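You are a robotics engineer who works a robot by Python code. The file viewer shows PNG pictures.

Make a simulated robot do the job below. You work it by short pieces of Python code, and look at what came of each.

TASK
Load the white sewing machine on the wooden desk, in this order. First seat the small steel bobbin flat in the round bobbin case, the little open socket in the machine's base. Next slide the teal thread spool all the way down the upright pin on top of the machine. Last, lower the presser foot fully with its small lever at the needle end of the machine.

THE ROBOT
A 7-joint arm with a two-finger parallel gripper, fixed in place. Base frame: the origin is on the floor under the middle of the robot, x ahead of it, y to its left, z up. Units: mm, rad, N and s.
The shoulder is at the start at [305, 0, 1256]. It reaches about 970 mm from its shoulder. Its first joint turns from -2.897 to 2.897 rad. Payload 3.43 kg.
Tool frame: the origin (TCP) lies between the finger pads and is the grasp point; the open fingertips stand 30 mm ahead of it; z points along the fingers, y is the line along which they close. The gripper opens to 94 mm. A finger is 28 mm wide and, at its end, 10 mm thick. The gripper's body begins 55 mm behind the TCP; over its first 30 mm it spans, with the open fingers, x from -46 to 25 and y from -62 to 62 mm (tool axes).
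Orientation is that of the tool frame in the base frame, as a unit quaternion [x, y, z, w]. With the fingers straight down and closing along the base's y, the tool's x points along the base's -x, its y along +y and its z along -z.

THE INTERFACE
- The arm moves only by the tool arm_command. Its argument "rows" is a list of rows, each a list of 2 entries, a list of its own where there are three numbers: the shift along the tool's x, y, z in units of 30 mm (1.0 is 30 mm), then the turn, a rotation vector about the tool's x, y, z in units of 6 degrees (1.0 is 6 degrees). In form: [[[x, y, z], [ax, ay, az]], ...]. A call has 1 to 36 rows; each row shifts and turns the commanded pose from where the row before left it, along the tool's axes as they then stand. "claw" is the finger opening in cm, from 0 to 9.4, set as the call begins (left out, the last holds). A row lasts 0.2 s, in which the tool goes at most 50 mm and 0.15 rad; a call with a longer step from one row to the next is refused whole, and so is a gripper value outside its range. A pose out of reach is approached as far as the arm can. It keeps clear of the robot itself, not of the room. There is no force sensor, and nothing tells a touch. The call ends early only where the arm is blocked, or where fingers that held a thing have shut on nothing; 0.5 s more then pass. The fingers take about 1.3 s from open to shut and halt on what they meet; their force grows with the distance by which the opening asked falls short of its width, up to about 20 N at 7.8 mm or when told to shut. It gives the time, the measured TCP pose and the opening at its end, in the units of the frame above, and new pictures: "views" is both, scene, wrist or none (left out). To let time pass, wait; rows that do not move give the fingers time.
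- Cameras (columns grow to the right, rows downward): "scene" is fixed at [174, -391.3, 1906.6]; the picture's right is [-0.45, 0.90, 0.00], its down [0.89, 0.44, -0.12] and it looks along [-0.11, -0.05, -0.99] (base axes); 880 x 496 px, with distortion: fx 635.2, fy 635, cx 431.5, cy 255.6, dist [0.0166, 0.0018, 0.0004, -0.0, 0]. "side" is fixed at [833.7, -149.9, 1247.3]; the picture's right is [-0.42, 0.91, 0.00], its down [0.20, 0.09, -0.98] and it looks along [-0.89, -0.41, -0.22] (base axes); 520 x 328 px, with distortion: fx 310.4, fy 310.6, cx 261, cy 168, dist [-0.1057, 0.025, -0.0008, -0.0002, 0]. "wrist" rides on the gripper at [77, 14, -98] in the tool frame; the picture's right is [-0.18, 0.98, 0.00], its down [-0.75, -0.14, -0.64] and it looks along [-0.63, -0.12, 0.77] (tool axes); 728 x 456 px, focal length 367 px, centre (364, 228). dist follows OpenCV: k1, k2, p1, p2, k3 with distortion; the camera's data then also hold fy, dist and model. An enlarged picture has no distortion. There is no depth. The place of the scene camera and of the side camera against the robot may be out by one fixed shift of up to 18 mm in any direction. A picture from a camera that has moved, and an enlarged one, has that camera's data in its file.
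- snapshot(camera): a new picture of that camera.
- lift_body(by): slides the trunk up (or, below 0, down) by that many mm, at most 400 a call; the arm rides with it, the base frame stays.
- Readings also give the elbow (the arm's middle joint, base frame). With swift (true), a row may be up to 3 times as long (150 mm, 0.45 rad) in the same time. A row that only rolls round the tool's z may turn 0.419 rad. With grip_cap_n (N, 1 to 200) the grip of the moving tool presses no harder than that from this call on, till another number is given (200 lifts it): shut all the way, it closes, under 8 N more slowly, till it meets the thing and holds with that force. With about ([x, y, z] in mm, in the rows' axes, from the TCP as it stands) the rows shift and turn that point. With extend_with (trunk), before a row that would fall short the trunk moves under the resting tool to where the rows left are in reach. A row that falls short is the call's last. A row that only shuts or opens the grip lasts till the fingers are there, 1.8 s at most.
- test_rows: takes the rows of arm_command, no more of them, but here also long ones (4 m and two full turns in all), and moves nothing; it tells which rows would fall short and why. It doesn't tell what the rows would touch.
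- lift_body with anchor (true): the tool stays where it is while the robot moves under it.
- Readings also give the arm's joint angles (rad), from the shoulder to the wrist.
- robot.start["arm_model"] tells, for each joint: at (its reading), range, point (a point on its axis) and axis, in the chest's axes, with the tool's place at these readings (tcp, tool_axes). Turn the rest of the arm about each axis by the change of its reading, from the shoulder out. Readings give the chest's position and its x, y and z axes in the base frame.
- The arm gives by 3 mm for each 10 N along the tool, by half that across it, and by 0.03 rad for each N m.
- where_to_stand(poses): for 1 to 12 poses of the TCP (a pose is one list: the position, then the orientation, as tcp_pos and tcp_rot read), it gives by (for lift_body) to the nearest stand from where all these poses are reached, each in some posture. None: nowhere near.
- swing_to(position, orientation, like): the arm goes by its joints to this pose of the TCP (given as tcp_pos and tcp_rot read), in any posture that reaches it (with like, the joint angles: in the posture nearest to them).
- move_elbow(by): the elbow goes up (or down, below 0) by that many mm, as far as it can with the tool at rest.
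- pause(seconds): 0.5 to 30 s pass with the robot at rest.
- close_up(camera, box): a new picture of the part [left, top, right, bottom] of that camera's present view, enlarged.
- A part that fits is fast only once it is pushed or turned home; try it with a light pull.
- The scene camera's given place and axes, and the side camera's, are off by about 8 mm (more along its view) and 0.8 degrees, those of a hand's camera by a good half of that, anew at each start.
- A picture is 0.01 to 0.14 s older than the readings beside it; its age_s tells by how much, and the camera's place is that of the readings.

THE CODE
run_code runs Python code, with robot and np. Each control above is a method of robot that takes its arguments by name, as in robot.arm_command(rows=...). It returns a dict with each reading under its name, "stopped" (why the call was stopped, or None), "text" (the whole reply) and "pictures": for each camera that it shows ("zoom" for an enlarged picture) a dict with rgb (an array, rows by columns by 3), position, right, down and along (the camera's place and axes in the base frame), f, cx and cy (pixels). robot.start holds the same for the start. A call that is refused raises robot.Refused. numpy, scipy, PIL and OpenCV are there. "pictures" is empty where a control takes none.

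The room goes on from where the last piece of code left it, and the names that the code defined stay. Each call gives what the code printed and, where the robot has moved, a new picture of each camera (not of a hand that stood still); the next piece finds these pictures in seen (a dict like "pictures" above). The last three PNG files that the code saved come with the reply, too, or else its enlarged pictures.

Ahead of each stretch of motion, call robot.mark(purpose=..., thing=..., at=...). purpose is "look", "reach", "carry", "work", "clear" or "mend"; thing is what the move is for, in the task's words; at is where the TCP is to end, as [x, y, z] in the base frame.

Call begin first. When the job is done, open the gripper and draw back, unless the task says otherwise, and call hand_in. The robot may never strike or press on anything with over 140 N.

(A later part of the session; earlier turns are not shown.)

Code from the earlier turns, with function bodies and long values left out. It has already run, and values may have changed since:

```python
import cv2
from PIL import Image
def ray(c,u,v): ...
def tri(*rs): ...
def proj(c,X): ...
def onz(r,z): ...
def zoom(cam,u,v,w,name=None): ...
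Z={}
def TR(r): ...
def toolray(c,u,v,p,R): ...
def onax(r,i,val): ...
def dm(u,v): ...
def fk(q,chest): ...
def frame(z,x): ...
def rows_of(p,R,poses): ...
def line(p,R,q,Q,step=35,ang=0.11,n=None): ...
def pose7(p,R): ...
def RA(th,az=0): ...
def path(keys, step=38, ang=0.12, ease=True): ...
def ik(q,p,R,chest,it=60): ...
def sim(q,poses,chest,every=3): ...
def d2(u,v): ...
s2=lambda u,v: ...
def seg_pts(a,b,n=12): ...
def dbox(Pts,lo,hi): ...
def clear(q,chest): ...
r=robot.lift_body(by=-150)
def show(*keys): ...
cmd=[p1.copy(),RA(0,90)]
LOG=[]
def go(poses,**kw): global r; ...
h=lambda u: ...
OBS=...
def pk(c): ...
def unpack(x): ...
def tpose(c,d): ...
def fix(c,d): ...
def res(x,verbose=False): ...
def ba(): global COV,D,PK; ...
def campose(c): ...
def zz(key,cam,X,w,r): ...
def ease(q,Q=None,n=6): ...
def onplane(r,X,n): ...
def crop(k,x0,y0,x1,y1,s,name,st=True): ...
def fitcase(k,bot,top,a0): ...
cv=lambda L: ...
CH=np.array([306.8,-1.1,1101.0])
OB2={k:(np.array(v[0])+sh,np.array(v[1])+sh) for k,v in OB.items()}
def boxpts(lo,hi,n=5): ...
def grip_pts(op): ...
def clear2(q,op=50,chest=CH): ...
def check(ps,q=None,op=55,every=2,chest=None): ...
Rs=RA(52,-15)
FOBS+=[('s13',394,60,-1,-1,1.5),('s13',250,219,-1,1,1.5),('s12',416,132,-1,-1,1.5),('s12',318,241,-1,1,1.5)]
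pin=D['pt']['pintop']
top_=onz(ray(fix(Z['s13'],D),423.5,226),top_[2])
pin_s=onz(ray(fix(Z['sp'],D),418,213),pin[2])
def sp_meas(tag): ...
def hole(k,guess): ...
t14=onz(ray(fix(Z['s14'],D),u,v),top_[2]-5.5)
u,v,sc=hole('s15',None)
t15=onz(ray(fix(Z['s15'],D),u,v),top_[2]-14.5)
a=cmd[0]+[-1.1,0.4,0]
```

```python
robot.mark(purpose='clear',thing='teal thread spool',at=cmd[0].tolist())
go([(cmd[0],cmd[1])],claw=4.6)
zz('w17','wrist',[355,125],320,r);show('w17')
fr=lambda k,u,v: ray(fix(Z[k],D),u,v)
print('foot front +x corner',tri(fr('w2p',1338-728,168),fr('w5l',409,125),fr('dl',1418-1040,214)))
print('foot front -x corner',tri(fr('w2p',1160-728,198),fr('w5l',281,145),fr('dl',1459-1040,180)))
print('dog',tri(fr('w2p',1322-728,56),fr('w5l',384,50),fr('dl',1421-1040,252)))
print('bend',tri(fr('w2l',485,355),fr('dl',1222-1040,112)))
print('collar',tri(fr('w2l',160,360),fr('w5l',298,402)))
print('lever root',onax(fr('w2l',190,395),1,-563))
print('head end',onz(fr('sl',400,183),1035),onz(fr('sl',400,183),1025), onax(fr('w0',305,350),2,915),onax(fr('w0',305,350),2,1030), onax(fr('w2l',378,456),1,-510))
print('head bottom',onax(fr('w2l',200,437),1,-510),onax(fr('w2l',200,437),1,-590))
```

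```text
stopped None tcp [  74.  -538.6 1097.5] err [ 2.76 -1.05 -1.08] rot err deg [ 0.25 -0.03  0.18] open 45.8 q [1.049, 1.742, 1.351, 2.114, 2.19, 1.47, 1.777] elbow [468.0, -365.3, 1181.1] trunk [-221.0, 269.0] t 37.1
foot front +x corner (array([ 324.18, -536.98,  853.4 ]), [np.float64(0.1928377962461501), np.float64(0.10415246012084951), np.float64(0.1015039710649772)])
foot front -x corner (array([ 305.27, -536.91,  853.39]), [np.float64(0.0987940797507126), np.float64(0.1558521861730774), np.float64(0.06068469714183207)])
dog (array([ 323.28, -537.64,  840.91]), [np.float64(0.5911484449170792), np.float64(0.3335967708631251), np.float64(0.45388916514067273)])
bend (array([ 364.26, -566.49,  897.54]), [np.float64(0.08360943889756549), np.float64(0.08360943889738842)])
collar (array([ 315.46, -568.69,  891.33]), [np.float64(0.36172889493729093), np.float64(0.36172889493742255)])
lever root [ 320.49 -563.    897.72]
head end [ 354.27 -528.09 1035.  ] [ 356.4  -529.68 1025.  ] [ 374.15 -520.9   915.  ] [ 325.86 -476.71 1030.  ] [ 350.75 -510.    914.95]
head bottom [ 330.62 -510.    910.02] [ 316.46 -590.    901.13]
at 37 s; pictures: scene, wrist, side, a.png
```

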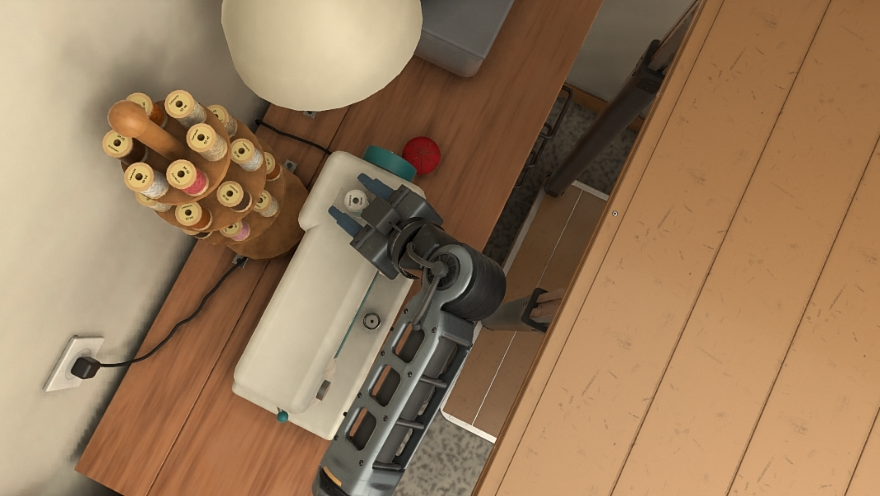

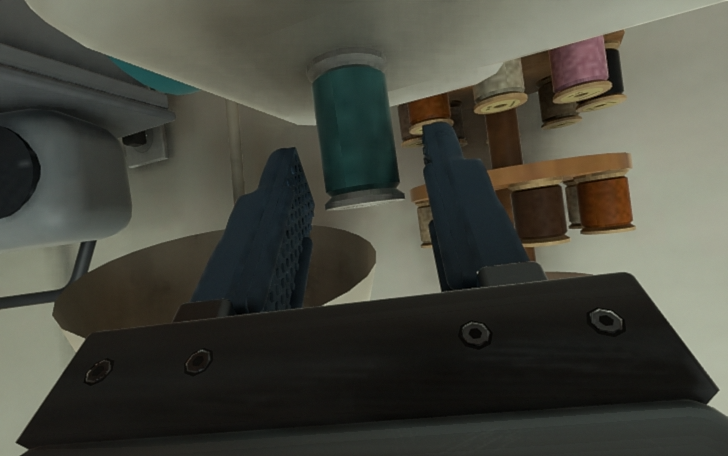

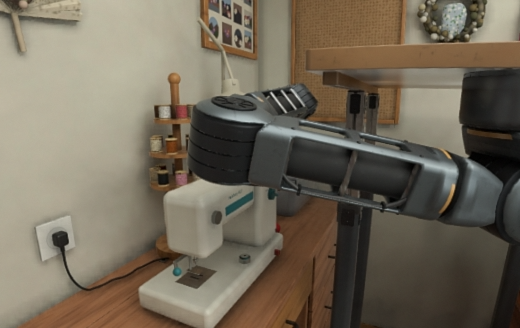

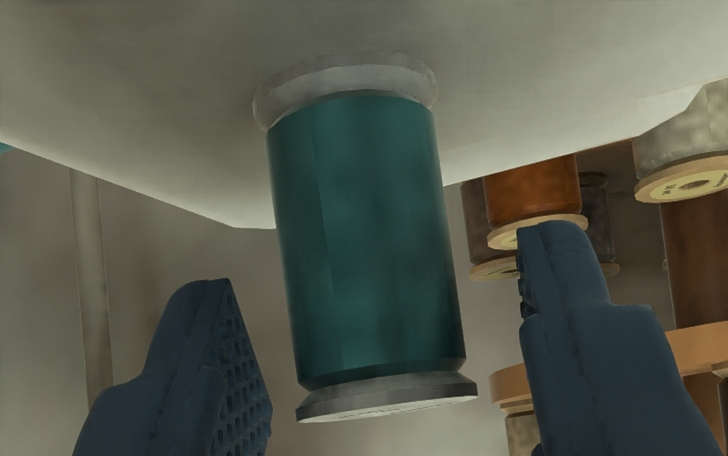

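```python
ball=D['pt']['ball']
OB2['arm']=(np.array([105,-607,905]),np.array([362,-495,1046]))
OB2['pin']=(np.array([53,-567,1044]),np.array([85,-535,1097]))
up=cmd[0]+[3,10,45]
for th,az in ((32,-60),(25,-70)):
    Rl=RA(th,az);gl=ball+[0,0,9.1]-Rl@[13.5,0,29.5];prel=gl+[0,0,8];print(th,az,gl)
    K=[[*up,52,-15],[200,-525,1140,42,-28],[370,-525,1115,th+2,az+12],[428,-527,1040,th,az],[*(prel+[4,2,25]),th,az],[*prel,th,az]]
    psu=ease(up,n=4);ps=path(K)
    q=check(psu,op=46,every=4);q=check(ps,q,op=10,every=1)
    print(robot.test_rows(rows=rows_of(*cmd,psu+ps+[(gl-[0,0,20],Rl)]))['text'])
```

```text
32 -60 [ 396.6  -535.89  938.57]
0 [  72. -536. 1105.] [1.05 1.75 1.34 2.11 2.18 1.47 1.78] 0.0 [ 469. -361. 1184.] [(0, 'hand', 'pin'), (29, 'hand', 'pillar')]
3 [  74. -528. 1144.] [1.04 1.8  1.26 2.09 2.1  1.5  1.81] 0.0 [ 469. -355. 1207.] [(17, 'hand', 'pin'), (41, 'wrist', 'post')]
0 [  92. -527. 1143.] [0.99 1.79 1.24 2.11 2.05 1.47 1.87] 0.0 [ 488. -347. 1202.] [(17, 'hand', 'pin'), (51, 'wrist', 'post')]
1 [ 127. -526. 1143.] [0.89 1.76 1.19 2.12 1.95 1.43 2.01] 0.0 [ 523. -329. 1193.] [(24, 'hand', 'pin'), (65, 'hand', 'pillar')]
2 [ 163. -525. 1142.] [0.8  1.73 1.16 2.11 1.85 1.39 2.16] 0.0 [ 554. -309. 1183.] [(55, 'hand', 'pin'), (64, 'hand', 'arm')]
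3 [ 198. -525. 1140.] [0.72 1.7  1.13 2.1  1.76 1.37 2.32] 0.0 [ 581. -288. 1172.] [(62, 'hand', 'arm'), (79, 'hand', 'pillar')]
4 [ 234. -525. 1138.] [0.65 1.67 1.1  2.08 1.67 1.36 2.49] 0.0 [ 603. -268. 1160.] [(60, 'hand', 'arm'), (105, 'hand', 'pillar')]
5 [ 269. -525. 1135.] [0.58 1.64 1.08 2.04 1.59 1.37 2.66] 0.0 [ 621. -249. 1147.] [(57, 'hand', 'arm'), (132, 'hand', 'pillar')]
6 [ 304. -525. 1130.] [0.53 1.6  1.07 2.   1.51 1.4  2.83] 0.0 [ 636. -232. 1135.] [(52, 'hand', 'arm'), (151, 'wrist', 'arm')]
7 [ 339. -525. 1124.] [0.48 1.57 1.06 1.95 1.45 1.43 3.  ] 0.0 [ 646. -217. 1122.] [(45, 'hand', 'arm'), (148, 'wrist', 'arm')]
8 [ 373. -525. 1114.] [0.57 1.36 0.85 1.9  1.55 1.72 3.  ] 0.16 [ 624. -242. 1042.] [(36, 'hand', 'arm'), (149, 'wrist', 'arm')]
9 [ 401. -525. 1092.] [0.59 1.27 0.79 1.85 1.57 1.82 3.  ] 0.33 [ 617. -241. 1009.] [(24, 'hand', 'arm'), (144, 'wrist', 'arm')]
10 [ 422. -526. 1063.] [0.56 1.22 0.81 1.81 1.57 1.84 3.  ] 0.47 [ 619. -230.  990.] [(24, 'hand', 'arm'), (135, 'wrist', 'arm')]
11 [ 426. -528. 1029.] [0.5  1.2  0.9  1.82 1.57 1.77 3.  ] 0.54 [ 627. -213.  980.] [(28, 'hand', 'arm'), (115, 'wrist', 'arm')]
12 [ 411. -531.  997.] [0.46 1.21 1.03 1.85 1.57 1.66 3.  ] 0.54 [ 634. -202.  979.] [(13, 'hand', 'arm'), (84, 'wrist', 'arm')]
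13 [ 399. -535.  964.] [0.43 1.23 1.16 1.87 1.57 1.53 3.  ] 0.54 [ 641. -192.  983.] [(1, 'hand', 'arm'), (58, 'wrist', 'arm')]
14 [ 397. -536.  947.] [0.41 1.24 1.23 1.87 1.57 1.47 3.  ] 0.55 [ 645. -187.  986.] [(0, 'hand', 'arm'), (51, 'wrist', 'arm')]
would fall short: row 13, 14, 15, 16 (row 13: joint 7 at its end (1 is at the shoulder); short by 30.0 mm and 0.087 rad; another posture of the arm reaches the last pose; with extend_with the robot looks for a place from which the rows are in reach)
25 -70 [ 393.19 -537.9   938.84]
0 [  72. -536. 1105.] [1.05 1.75 1.34 2.11 2.18 1.47 1.78] 0.0 [ 469. -361. 1184.] [(0, 'hand', 'pin'), (29, 'hand', 'pillar')]
3 [  74. -528. 1144.] [1.04 1.8  1.26 2.09 2.1  1.5  1.81] 0.0 [ 469. -355. 1207.] [(17, 'hand', 'pin'), (41, 'wrist', 'post')]
0 [  93. -527. 1143.] [0.99 1.79 1.24 2.11 2.06 1.47 1.86] 0.0 [ 489. -347. 1202.] [(17, 'hand', 'pin'), (50, 'wrist', 'post')]
1 [ 129. -526. 1143.] [0.89 1.76 1.19 2.12 1.96 1.43 2.  ] 0.0 [ 525. -328. 1193.] [(26, 'hand', 'pin'), (65, 'hand', 'pillar')]
2 [ 166. -525. 1141.] [0.79 1.73 1.16 2.12 1.86 1.39 2.16] 0.0 [ 557. -307. 1182.] [(58, 'hand', 'pin'), (64, 'hand', 'arm')]
3 [ 203. -525. 1140.] [0.71 1.7  1.12 2.1  1.74 1.37 2.35] 0.0 [ 584. -286. 1171.] [(62, 'hand', 'arm'), (82, 'hand', 'pillar')]
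4 [ 239. -525. 1138.] [0.64 1.67 1.1  2.05 1.62 1.37 2.56] 0.0 [ 605. -266. 1161.] [(59, 'hand', 'arm'), (109, 'hand', 'pillar')]
5 [ 273. -525. 1134.] [0.59 1.65 1.09 1.99 1.51 1.4  2.77] 0.0 [ 619. -252. 1152.] [(56, 'hand', 'arm'), (134, 'hand', 'pillar')]
6 [ 305. -525. 1130.] [0.55 1.63 1.08 1.93 1.43 1.46 2.96] 0.0 [ 628. -241. 1145.] [(51, 'hand', 'arm'), (155, 'wrist', 'arm')]
7 [ 336. -525. 1124.] [0.67 1.41 0.86 1.87 1.53 1.79 3.  ] 0.12 [ 603. -272. 1064.] [(44, 'hand', 'arm'), (154, 'wrist', 'arm')]
8 [ 368. -525. 1116.] [0.71 1.32 0.74 1.81 1.57 1.96 3.  ] 0.29 [ 590. -280. 1032.] [(37, 'hand', 'arm'), (155, 'wrist', 'arm')]
9 [ 398. -525. 1095.] [0.68 1.28 0.74 1.76 1.57 2.   3.  ] 0.47 [ 594. -270. 1016.] [(26, 'hand', 'arm'), (149, 'wrist', 'arm')]
10 [ 420. -526. 1066.] [0.64 1.25 0.78 1.74 1.57 1.99 3.  ] 0.62 [ 604. -255. 1003.] [(23, 'hand', 'arm'), (137, 'wrist', 'arm')]
11 [ 427. -528. 1031.] [0.58 1.23 0.88 1.75 1.57 1.92 3.  ] 0.69 [ 614. -238.  992.] [(29, 'hand', 'arm'), (115, 'wrist', 'arm')]
12 [ 409. -532.  999.] [0.55 1.23 0.99 1.77 1.57 1.81 3.  ] 0.68 [ 619. -230.  989.] [(12, 'hand', 'arm'), (81, 'wrist', 'arm')]
13 [ 396. -537.  965.] [0.52 1.24 1.12 1.79 1.57 1.7  3.  ] 0.69 [ 625. -222.  990.] [(0, 'hand', 'arm'), (51, 'wrist', 'arm')]
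14 [ 393. -538.  947.] [0.5  1.25 1.18 1.79 1.57 1.64 3.  ] 0.7 [ 629. -216.  991.] [(0, 'hand', 'arm'), (41, 'wrist', 'arm')]
would fall short: row 12, 13, 14, 15, 16 (row 12: joint 7 at its end (1 is at the shoulder); short by 20.0 mm and 0.07 rad; another posture of the arm reaches the last pose; with extend_with the robot looks for a place from which the rows are in reach)
at 37 s; pictures: scene, wrist, side
```

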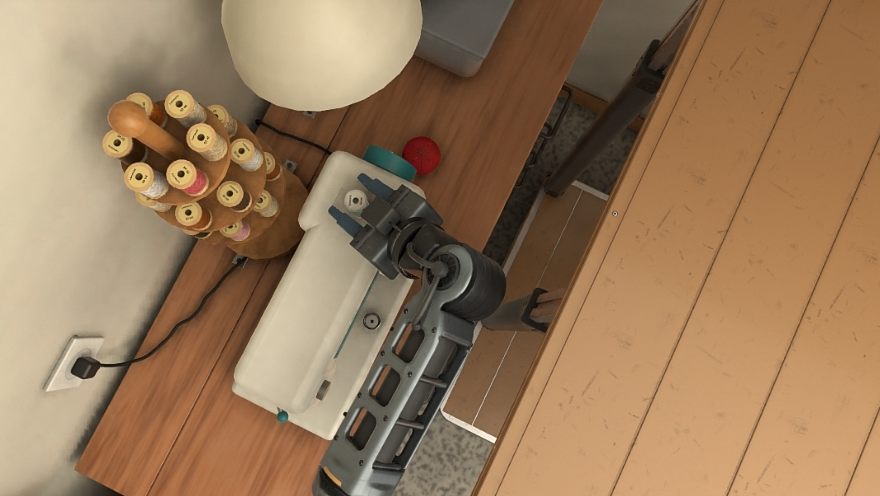

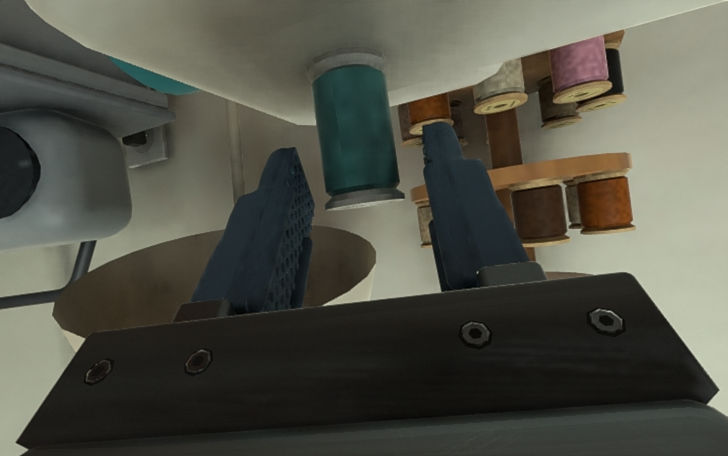

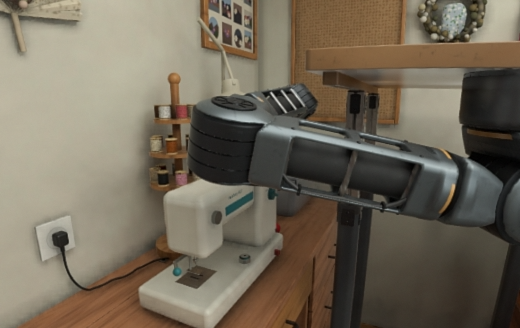

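```python
for th in (45,52,60):
  for az in (-25,-32,-40):
    Rl=RA(th,az);gl=ball+[0,0,9.1]-Rl@[13.5,0,29.5];prel=gl+[0,0,8]
    K=[[*up,52,-15],[200,-525,1140,52,-18],[370,-520,1115,th,az+6],[425,-520,1040,th,az+2],[*(prel+[4,2,25]),th,az],[*prel,th,az]]
    q=np.array(r['joint angles']);m7=0;me=0;m4=0;mc=99
    for p,R in ease(up,n=2)+path(K)+[(gl-[0,0,14],Rl)]:
        q,e=ik(q,p,R,CH);m7=max(m7,q[6]);me=max(me,e);m4=max(m4,q[3])
        if p[0]>200: mc=min(mc,clear2(q,0)[0][0])
    print(th,az,gl,q,round(m7,2),round(m4,2),round(me,3),mc,clear2(q,0)[:2],fk(q,CH)[0][3].round(0))
```

```text
45 -25 [ 397.75 -527.73  936.8 ] [0.22 1.24 1.45 2.17 2.04 1.11 2.79] 2.79 2.23 0.0 8 [(8, 'hand', 'arm'), (46, 'wrist', 'arm')] [ 670. -121.  976.]
45 -32 [ 398.97 -528.39  936.8 ] [0.21 1.22 1.42 2.12 1.92 1.1  2.99] 2.99 2.23 0.0 7 [(7, 'hand', 'arm'), (53, 'wrist', 'arm')] [ 668. -119.  969.]
45 -40 [ 400.24 -529.32  936.8 ] [0.21 1.65 1.72 2.06 1.57 0.62 3.  ] 3.0 2.23 0.162 7 [(7, 'hand', 'arm'), (56, 'hand', 'base')] [ 690. -123. 1127.]
52 -25 [ 399.28 -524.45  935.19] [0.15 1.17 1.47 2.2  2.12 1.01 2.81] 2.81 2.24 0.0 9 [(9, 'hand', 'arm'), (58, 'hand', 'base')] [668. -96. 950.]
52 -32 [ 400.89 -525.32  935.19] [0.14 1.21 1.48 2.15 1.95 0.93 3.  ] 3.0 2.24 0.0 8 [(8, 'hand', 'arm'), (58, 'hand', 'base')] [674. -93. 964.]
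52 -40 [ 402.57 -526.54  935.19] [0.17 1.65 1.78 2.08 1.57 0.45 3.  ] 3.0 2.23 0.202 9 [(9, 'hand', 'arm'), (56, 'hand', 'base')] [ 695. -107. 1125.]
60 -25 [ 400.92 -520.95  932.84] [0.08 1.1  1.52 2.23 2.19 0.87 2.85] 2.85 2.29 0.0 10 [(10, 'hand', 'arm'), (58, 'hand', 'base')] [662. -69. 923.]
60 -32 [ 402.93 -522.04  932.84] [0.07 1.23 1.58 2.17 1.98 0.71 3.  ] 3.0 2.27 0.001 10 [(10, 'hand', 'arm'), (58, 'hand', 'base')] [681. -68. 969.]
60 -40 [ 405.06 -523.58  932.84] [0.12 1.56 1.79 2.09 1.57 0.34 3.  ] 3.0 2.25 0.27 11 [(11, 'hand', 'arm'), (54, 'hand', 'base')] [ 701.  -86. 1092.]
at 37 s; pictures: none, as the robot has not moved
```

```python
p,R=tpose(Z['s9'],D);print('body corner',onax(toolray(fix(Z['s9'],D),398,437,p,R),2,-55),onax(toolray(fix(Z['s9'],D),793,158,p,R),2,-55))
th,az=52,-27
Rl=RA(th,az);gl=ball+[0,0,9.1]-Rl@[13.5,0,29.5]+Rl[:,1]*0.5;prel=gl+[0,0,7]
K=[[*up,52,-15],[200,-525,1140,52,-18],[365,-518,1112,th,az+5],[428,-515,1035,th,az+2],[*(prel+[9,3,28]),th,az],[*prel,th,az]]
psu=ease(up,n=4);ps=path(K)
q=check(psu,op=46,every=4);q=check(ps,q,op=10,every=1)
print(robot.test_rows(rows=rows_of(*cmd,psu+ps+[(gl-[0,0,20],Rl)]))['text'])
```

```text
body corner [-23.82  46.66 -55.  ] [-23.64 -47.52 -55.  ]
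0 [  72. -536. 1105.] [1.05 1.75 1.34 2.11 2.18 1.47 1.78] 0.0 [ 469. -361. 1184.] [(0, 'hand', 'pin'), (29, 'hand', 'pillar')]
3 [  74. -528. 1144.] [1.04 1.8  1.26 2.09 2.1  1.5  1.81] 0.0 [ 469. -355. 1207.] [(17, 'hand', 'pin'), (41, 'wrist', 'post')]
0 [  92. -527. 1143.] [0.99 1.79 1.25 2.12 2.09 1.48 1.83] 0.0 [ 487. -348. 1203.] [(17, 'hand', 'pin'), (46, 'wrist', 'post')]
1 [ 127. -527. 1143.] [0.9  1.77 1.22 2.16 2.07 1.45 1.89] 0.0 [ 521. -330. 1194.] [(24, 'hand', 'pin'), (63, 'wrist', 'post')]
2 [ 163. -526. 1142.] [0.8  1.74 1.19 2.2  2.05 1.41 1.96] 0.0 [ 554. -309. 1184.] [(55, 'hand', 'pin'), (66, 'hand', 'arm')]
3 [ 198. -525. 1140.] [0.71 1.71 1.17 2.22 2.02 1.37 2.04] 0.0 [ 584. -286. 1172.] [(65, 'hand', 'arm'), (80, 'hand', 'pillar')]
4 [ 233. -524. 1138.] [0.62 1.67 1.15 2.24 1.99 1.33 2.13] 0.0 [ 610. -260. 1159.] [(62, 'hand', 'arm'), (104, 'hand', 'pillar')]
5 [ 268. -523. 1134.] [0.53 1.63 1.13 2.24 1.95 1.29 2.22] 0.0 [ 634. -233. 1144.] [(58, 'hand', 'arm'), (132, 'hand', 'pillar')]
6 [ 303. -521. 1128.] [0.45 1.59 1.13 2.24 1.91 1.25 2.33] 0.0 [ 653. -205. 1129.] [(53, 'hand', 'arm'), (137, 'wrist', 'arm')]
7 [ 338. -519. 1121.] [0.37 1.55 1.13 2.23 1.87 1.22 2.44] 0.0 [ 669. -178. 1112.] [(45, 'hand', 'arm'), (131, 'wrist', 'arm')]
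8 [ 371. -518. 1109.] [0.29 1.51 1.13 2.22 1.84 1.18 2.56] 0.0 [ 681. -151. 1093.] [(34, 'hand', 'arm'), (128, 'wrist', 'arm')]
9 [ 399. -516. 1088.] [0.23 1.45 1.16 2.2  1.82 1.15 2.67] 0.0 [ 688. -128. 1070.] [(17, 'hand', 'arm'), (122, 'wrist', 'arm')]
10 [ 421. -515. 1060.] [0.18 1.39 1.21 2.19 1.82 1.12 2.77] 0.0 [ 691. -108. 1044.] [(27, 'hand', 'arm'), (116, 'wrist', 'arm')]
11 [ 427. -515. 1026.] [0.15 1.33 1.26 2.19 1.85 1.08 2.84] 0.0 [ 689.  -97. 1018.] [(32, 'hand', 'arm'), (104, 'wrist', 'arm')]
12 [ 417. -519.  992.] [0.16 1.28 1.33 2.2  1.91 1.06 2.86] 0.0 [683. -98. 995.] [(22, 'hand', 'arm'), (83, 'wrist', 'arm')]
13 [ 406. -523.  959.] [0.16 1.23 1.39 2.2  1.99 1.03 2.86] 0.0 [ 675. -100.  973.] [(10, 'hand', 'arm'), (68, 'wrist', 'arm')]
14 [ 400. -525.  942.] [0.17 1.2  1.42 2.2  2.03 1.02 2.86] 0.0 [ 671. -101.  961.] [(5, 'hand', 'arm'), (62, 'wrist', 'arm')]
every row is in reach
at 37 s; pictures: scene, wrist, side
```

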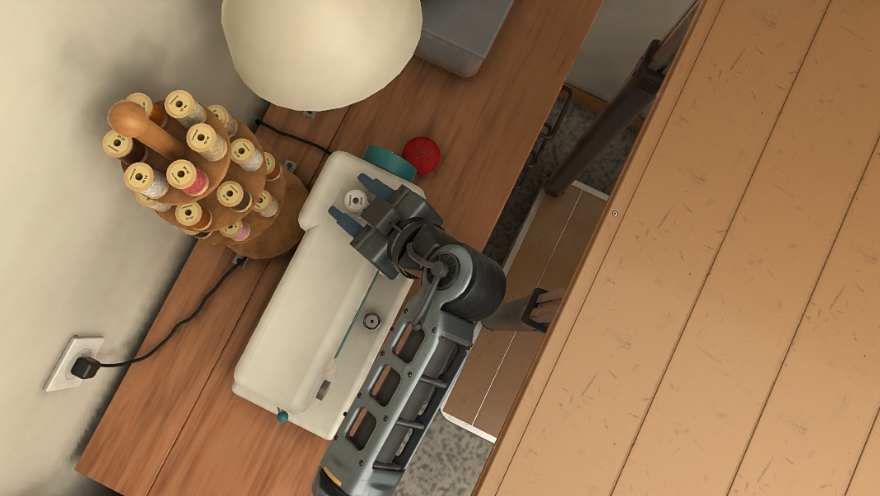

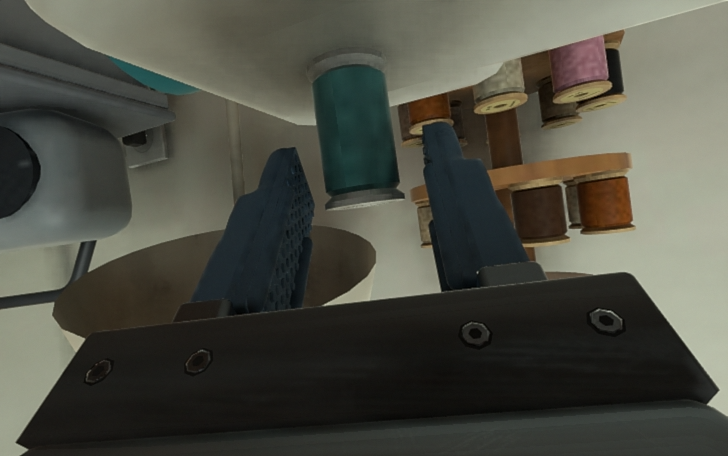

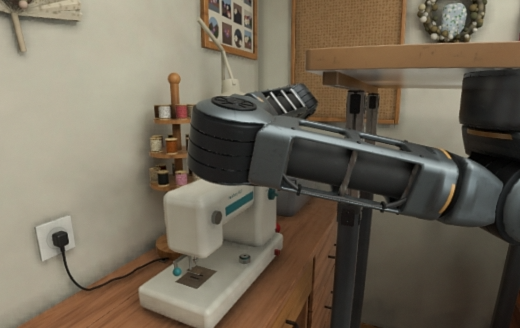

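```python
robot.mark(purpose='clear',thing='teal thread spool',at=up.tolist())
go(psu)
robot.mark(purpose='reach',thing='presser foot lever',at=prel.tolist())
go(ps,claw=0,grip_cap_n=200)
zz('w18','wrist',ball+[0,0,5],160,r)
zz('w18f','wrist',[315,-548,848],160,r)
zz('s18','scene',ball+[0,10,0],120,r)
zz('d18','side',ball+[-30,0,-10],70,r)
print(Z['w18']['pose'][0])
Image.fromarray(np.hstack([Z['w18']['rgb'],Z['w18f']['rgb']])).save('a.png')
Image.fromarray(Z['s18']['rgb']).save('b.png');Image.fromarray(Z['d18']['rgb']).resize((1040,654),Image.BICUBIC).save('c.png')
```

```text
stopped None tcp [  75.  -528.2 1144.4] err [ 0.76 -0.65  0.82] rot err deg [ 0.25 -0.03  0.18] open 45.8 q [1.038, 1.81, 1.269, 2.098, 2.091, 1.492, 1.799] elbow [472.7, -350.4, 1210.3] trunk [-221.0, 269.0] t 38.4
stopped None tcp [ 402.8 -524.4  940.9] err [ 2.6   0.5  -1.29] rot err deg [-0.05  0.14  0.02] open 0.0 q [0.157, 1.199, 1.436, 2.196, 2.037, 1.009, 2.862] elbow [672.1, -97.5, 965.2] trunk [-221.0, 269.0] t 42.5
[ 401.96 -524.82  939.81]
at 42 s; pictures: scene, wrist, side, a.png, b.png, c.png
```

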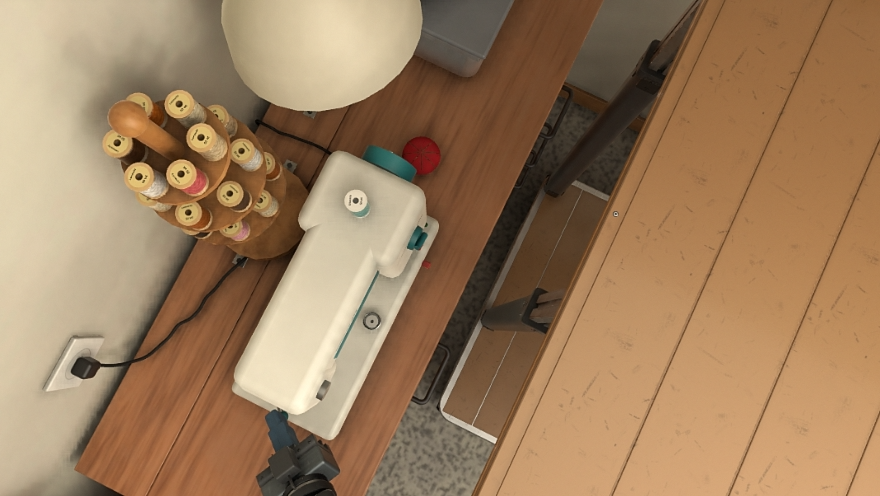

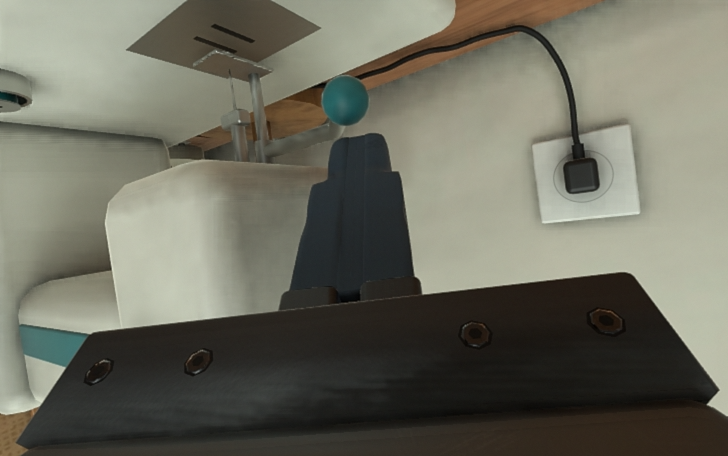

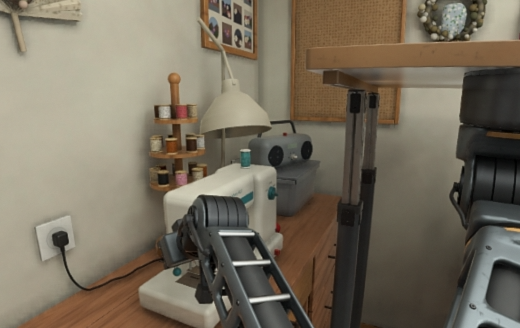

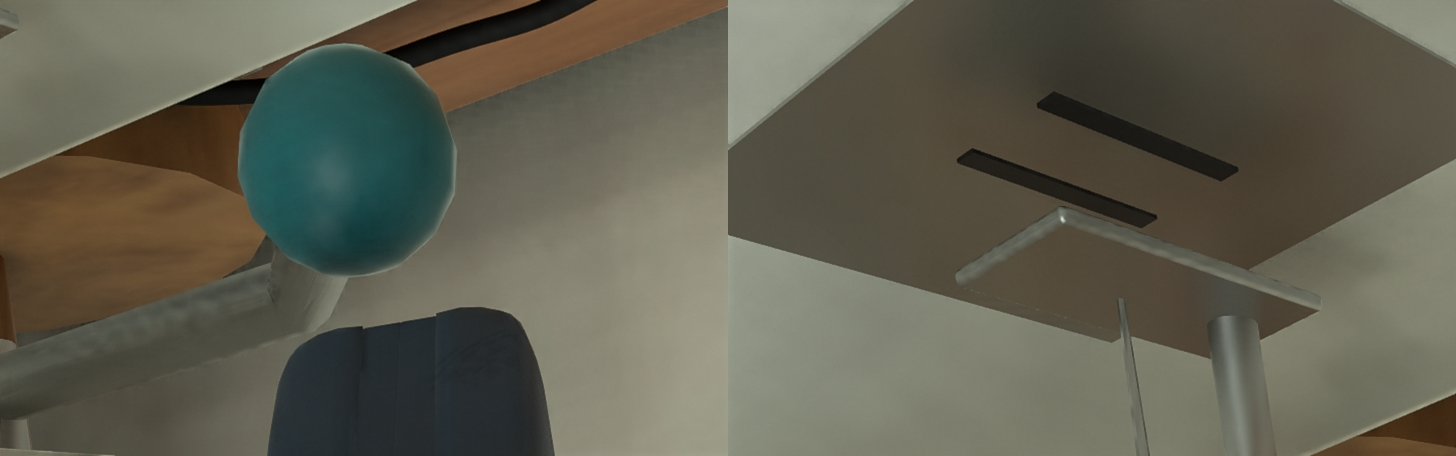

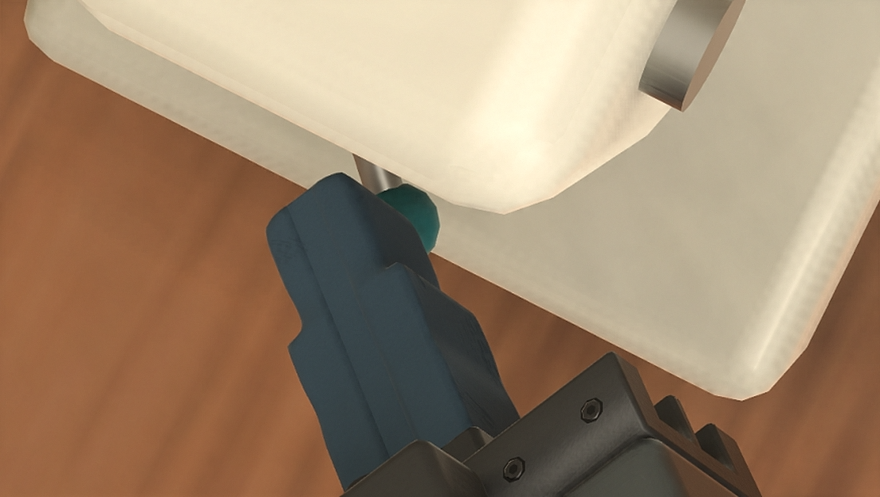

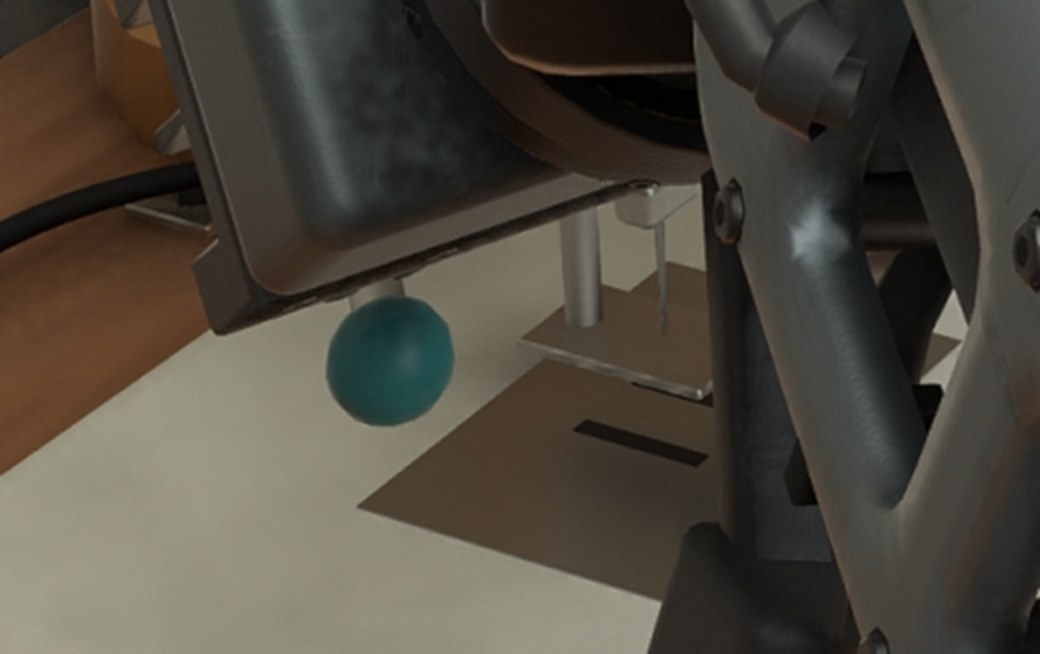

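```python
OBS['ball']+=[('w18',347.5,160.5),('d18',390/2-.25,360/2-.25)]
OBS['dog']=[('w2p',1322-728,56),('w5l',384,50),('dl',1421-1040,252),('w18f',1054-728,96)]
FOBS+=[('w18',398,322,1,0,3),('s18',305,189,-1,0,2)]
ba()
p,R=tpose(Z['w18'],D);ball=D['pt']['ball']
off=ball+[0,0,9.1]-(p+R@[13.6,0,29.6]);print(p,off)
```

```text
knob dm [1.32 0.59]
   dog dl [-2.31  1.26]
   f s18 [-1.35  1.09]
cost 45.33491235708246 dof 135
scene [-0.35  1.67  3.02 -0.52 -0.    0.43]
side [ 0.65  1.44  9.89  0.16 -0.21  0.04]
wrist [ 0.92  1.51  4.42  0.12 -0.33 -0.33]
shift [ -3.74  -0.46 -10.4 ]
fg [-0.15  0.93 -0.11]
[-164.3 -504.2  834. ] [-0.6  -0.4   0.25 -0.    0.   -0.01]
[-156.3 -469.1  877.4] [ 0.69 -0.02 -0.38  0.01 -0.01  0.  ]
[  40.  -469.9 1108.5] [ 0.06  0.06  0.17 -0.01 -0.01  0.01]
[  71.6 -540.8 1152. ] [-0.12  0.23 -0.07  0.01  0.03  0.01]
[ 203.7 -473.7  892.9] [ 0.11  0.42 -0.62  0.02 -0.    0.02]
[ 252.8 -357.9 1280.9] [ 0.12  0.05 -0.04  0.01 -0.   -0.01]
[ 252.8 -356.4 1131.7] [-0.17 -0.31  0.1  -0.03  0.01 -0.01]
[ 350.7 -440.2  914.8] [-0.78  0.    0.27 -0.    0.06  0.  ]
[ 352.9 -479.8  875.7] [ 0.52  0.01 -0.01 -0.   -0.01 -0.01]
[ 402.  -524.8  939.8] [ 0.2  -0.04  0.4   0.03  0.   -0.06]
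bob [ 354.66 -491.14  850.63] [0.37 0.53 0.5 ]
case [ 204.34 -484.68  850.2 ] [0.47 0.55 0.67]
plA [ 354.69 -521.19  839.68] [0.45 0.59 0.54]
plB [ 274.46 -520.97  839.7 ] [0.37 0.54 0.52]
plC [ 354.69 -581.04  839.72] [0.45 0.8  0.55]
lab [ 268.66 -495.88  999.82] [0.44 0.6  0.95]
knob [ 314.52 -485.4   994.29] [0.46 0.54 0.87]
spool [-167.56 -517.04  829.98] [0.57 0.67 0.73]
pintop [  68.95 -551.21 1089.28] [0.43 0.48 0.52]
pinbot [  68.94 -551.2  1044.03] [0.43 0.47 0.6 ]
ball [ 392.63 -537.9   897.03] [0.44 0.58 0.51]
dog [ 323.52 -538.77  840.35] [0.41 0.56 0.53]
stop [-4.6   0.01 12.63] [0.32 0.25 0.57]
[ 402.16 -524.86  940.2 ] [-2.69  0.27 -5.14]
at 42 s; pictures: none, as the robot has not moved
```

```python
a=cmd[0]+[off[0],off[1],0];a0=a.copy()
robot.mark(purpose='work',thing='presser foot lever',at=(a-[0,0,19.5]).tolist())
go([(a-[0,0,z],Rl) for z in (1.5,4,7,10,13,16,18,19.5)])
def lever_views(t):
    zz('w'+t,'wrist',[350,118],160,r)
    zz('w'+t+'f','wrist',[315,-548,848],160,r)
    zz('s'+t,'scene',ball+[0,10,0],120,r)
    zz('d'+t,'side',ball+[-30,0,-10],70,r)
    print(Z['w'+t]['pose'][0])
    Image.fromarray(np.hstack([Z['w'+t]['rgb'],Z['w'+t+'f']['rgb']])).save('a.png')
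    Image.fromarray(Z['s'+t]['rgb']).save('b.png');Image.fromarray(Z['d'+t]['rgb']).resize((1040,654),Image.BICUBIC).save('c.png')
lever_views('19')
```

```text
stopped None tcp [ 399.2 -523.8  924.4] err [1.7  0.83 1.71] rot err deg [-0.32  0.27 -0.03] open 0.0 q [0.147, 1.223, 1.499, 2.194, 2.066, 0.942, 2.836] elbow [673.8, -92.8, 972.0] trunk [-221.0, 269.0] t 44.4
[ 399.33 -525.47  925.9 ]
at 44 s; pictures: scene, wrist, side, a.png, b.png, c.png
```

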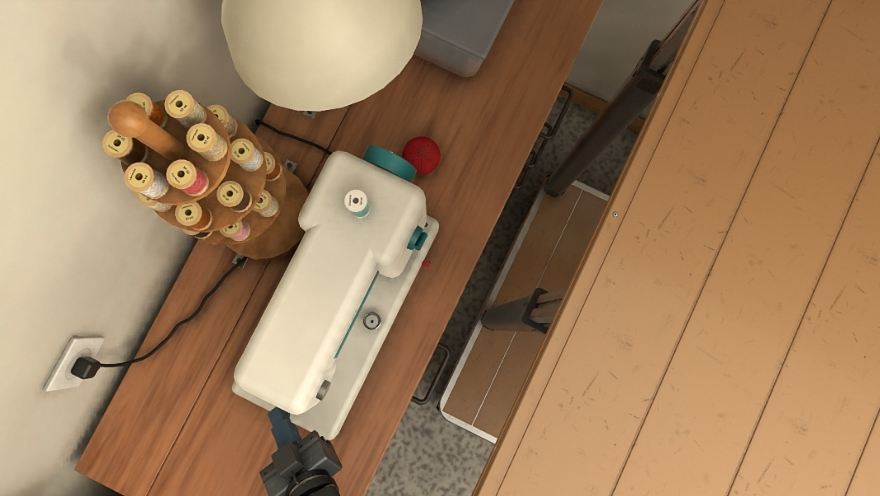

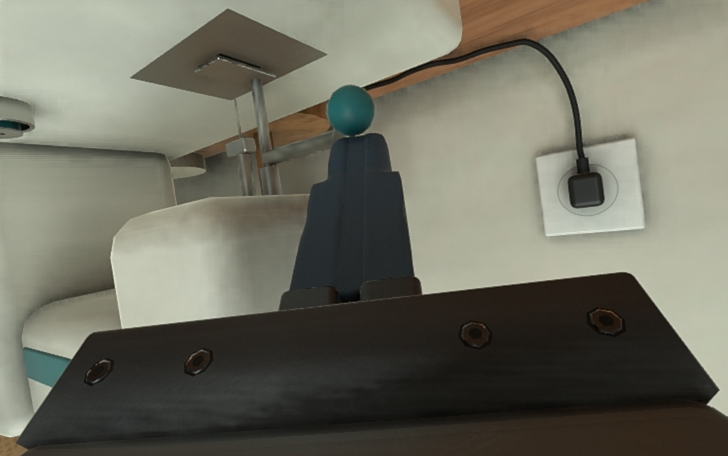

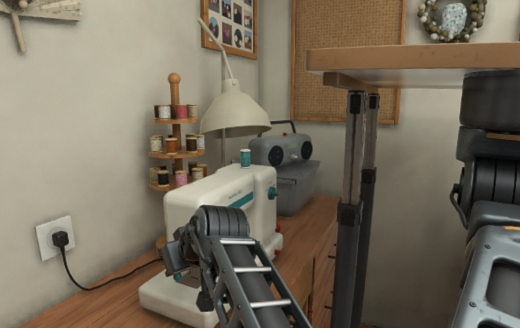

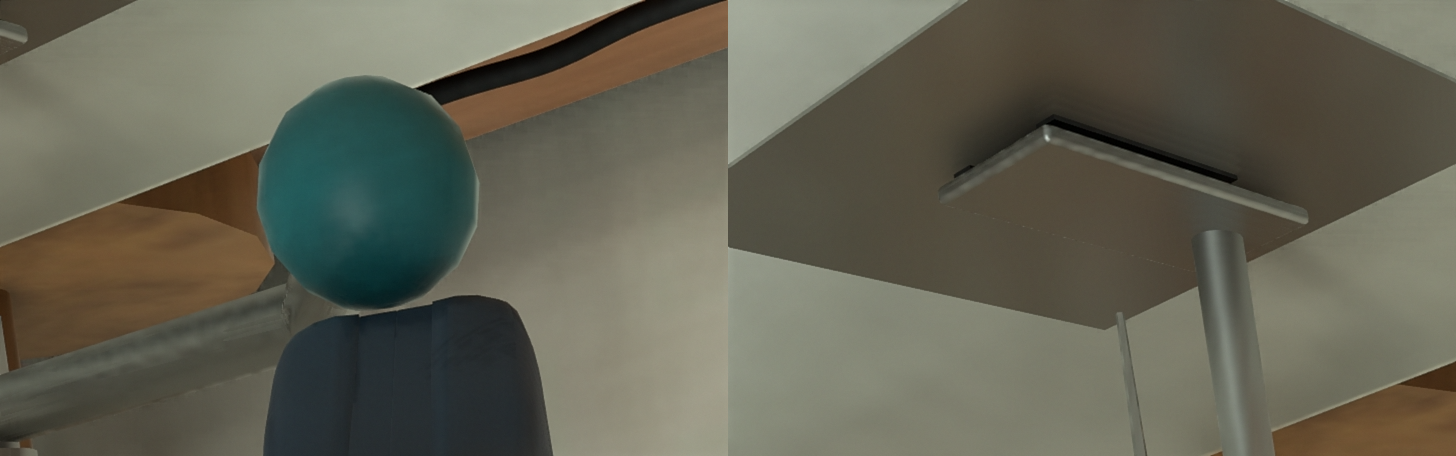

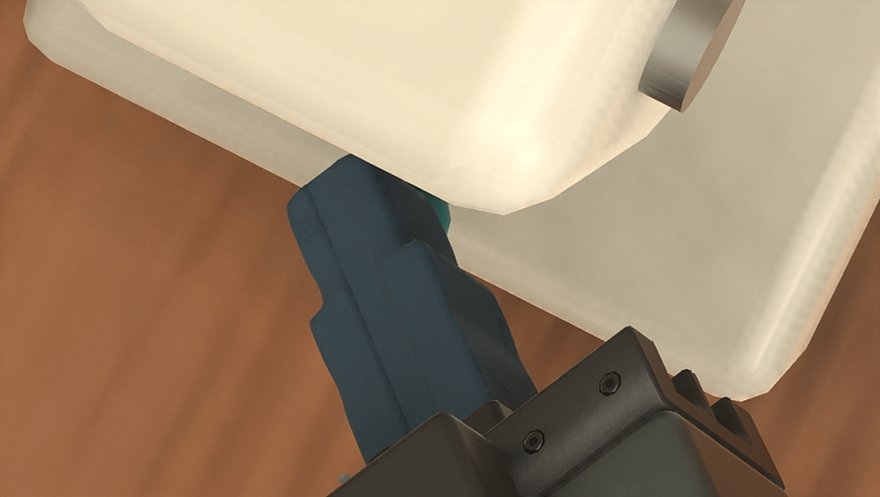

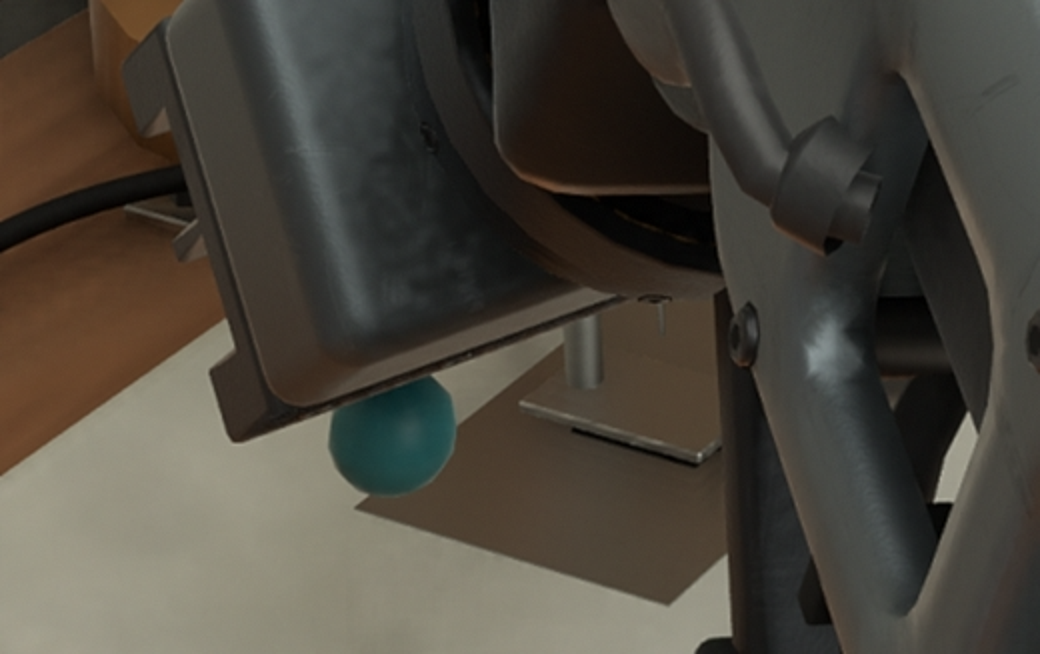

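```python
fr=lambda k,u,v: ray(fix(Z[k],D),u,v)
print('ball',onax(fr('d18',195,180),0,ball[0]),onax(fr('d19',392.5/2,430/2),0,ball[0]))
print('foot side',onax(fr('d18',699/2,396/2),0,324.1),onax(fr('d19',701/2,458/2),0,324.1))
for k,f,dg in (('w18f',(1062-728,213),(1054-728,96)),('w19f',(1047-728,131),(1053-728,118))):
    print(k,onax(fr(k,*f),0,324.1),onax(fr(k,*f),1,-537),onax(fr(k,*dg),1,D['pt']['dog'][1]))
print(fk(LOG[-1][2]['joint angles'],CH)[0][7]-fk(LOG[-2][2]['joint angles'],CH)[0][7])
crop('w19f',180,90,620,260,3,'a')
```

```text
ball [ 392.63 -538.25  897.  ] [ 392.63 -538.28  886.01]
foot side [ 324.1  -537.52  852.81] [ 324.1  -537.21  842.03]
w18f [ 324.1  -537.26  853.23] [ 324.44 -537.    853.43] [ 323.63 -538.77  840.41]
w19f [ 324.1  -536.81  843.77] [ 323.86 -537.    843.63] [ 322.86 -538.77  841.44]
[ -3.36  -0.59 -14.31]
at 44 s; pictures: a.png
```

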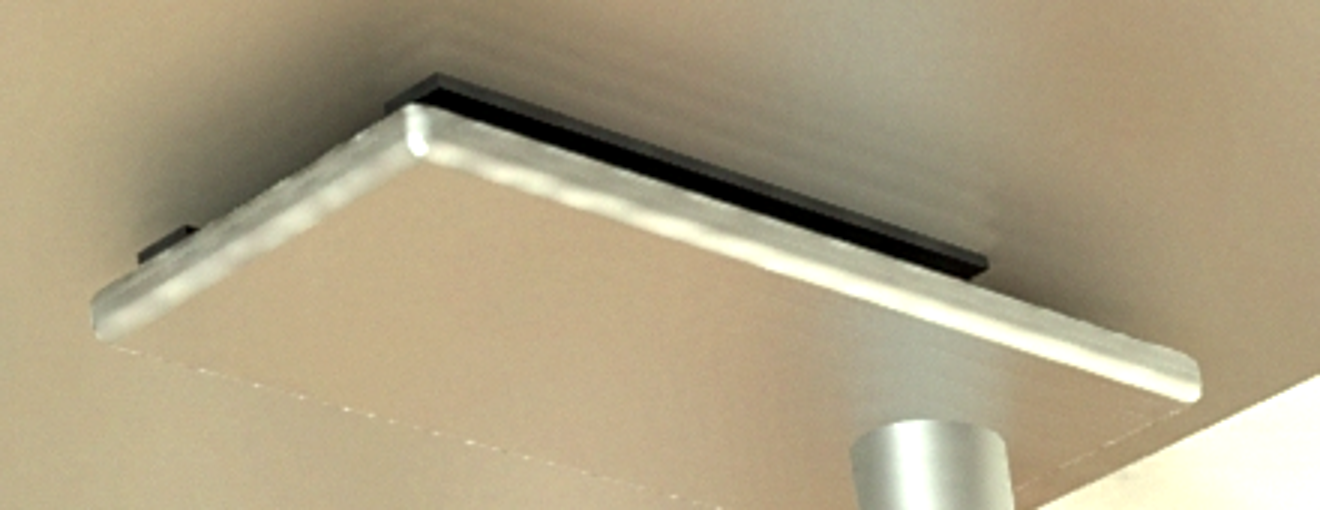

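```python
robot.mark(purpose='work',thing='presser foot lever',at=(a0-[0,0,21.7]).tolist())
go([(a0-[0,0,z],Rl) for z in (20.7,21.7)])
lever_views('20')
crop('w20f',180,90,620,260,3,'b')
```

```text
stopped None tcp [ 399.4 -523.3  924.2] err [1.9  1.33 3.71] rot err deg [-0.7   0.4   0.03] open 0.0 q [0.143, 1.22, 1.501, 2.194, 2.07, 0.937, 2.838] elbow [676.6, -94.5, 970.6] trunk [-221.0, 269.0] t 45.1
[ 400.73 -525.05  926.39]
at 45 s; pictures: scene, wrist, side, a.png, c.png, b.png
```

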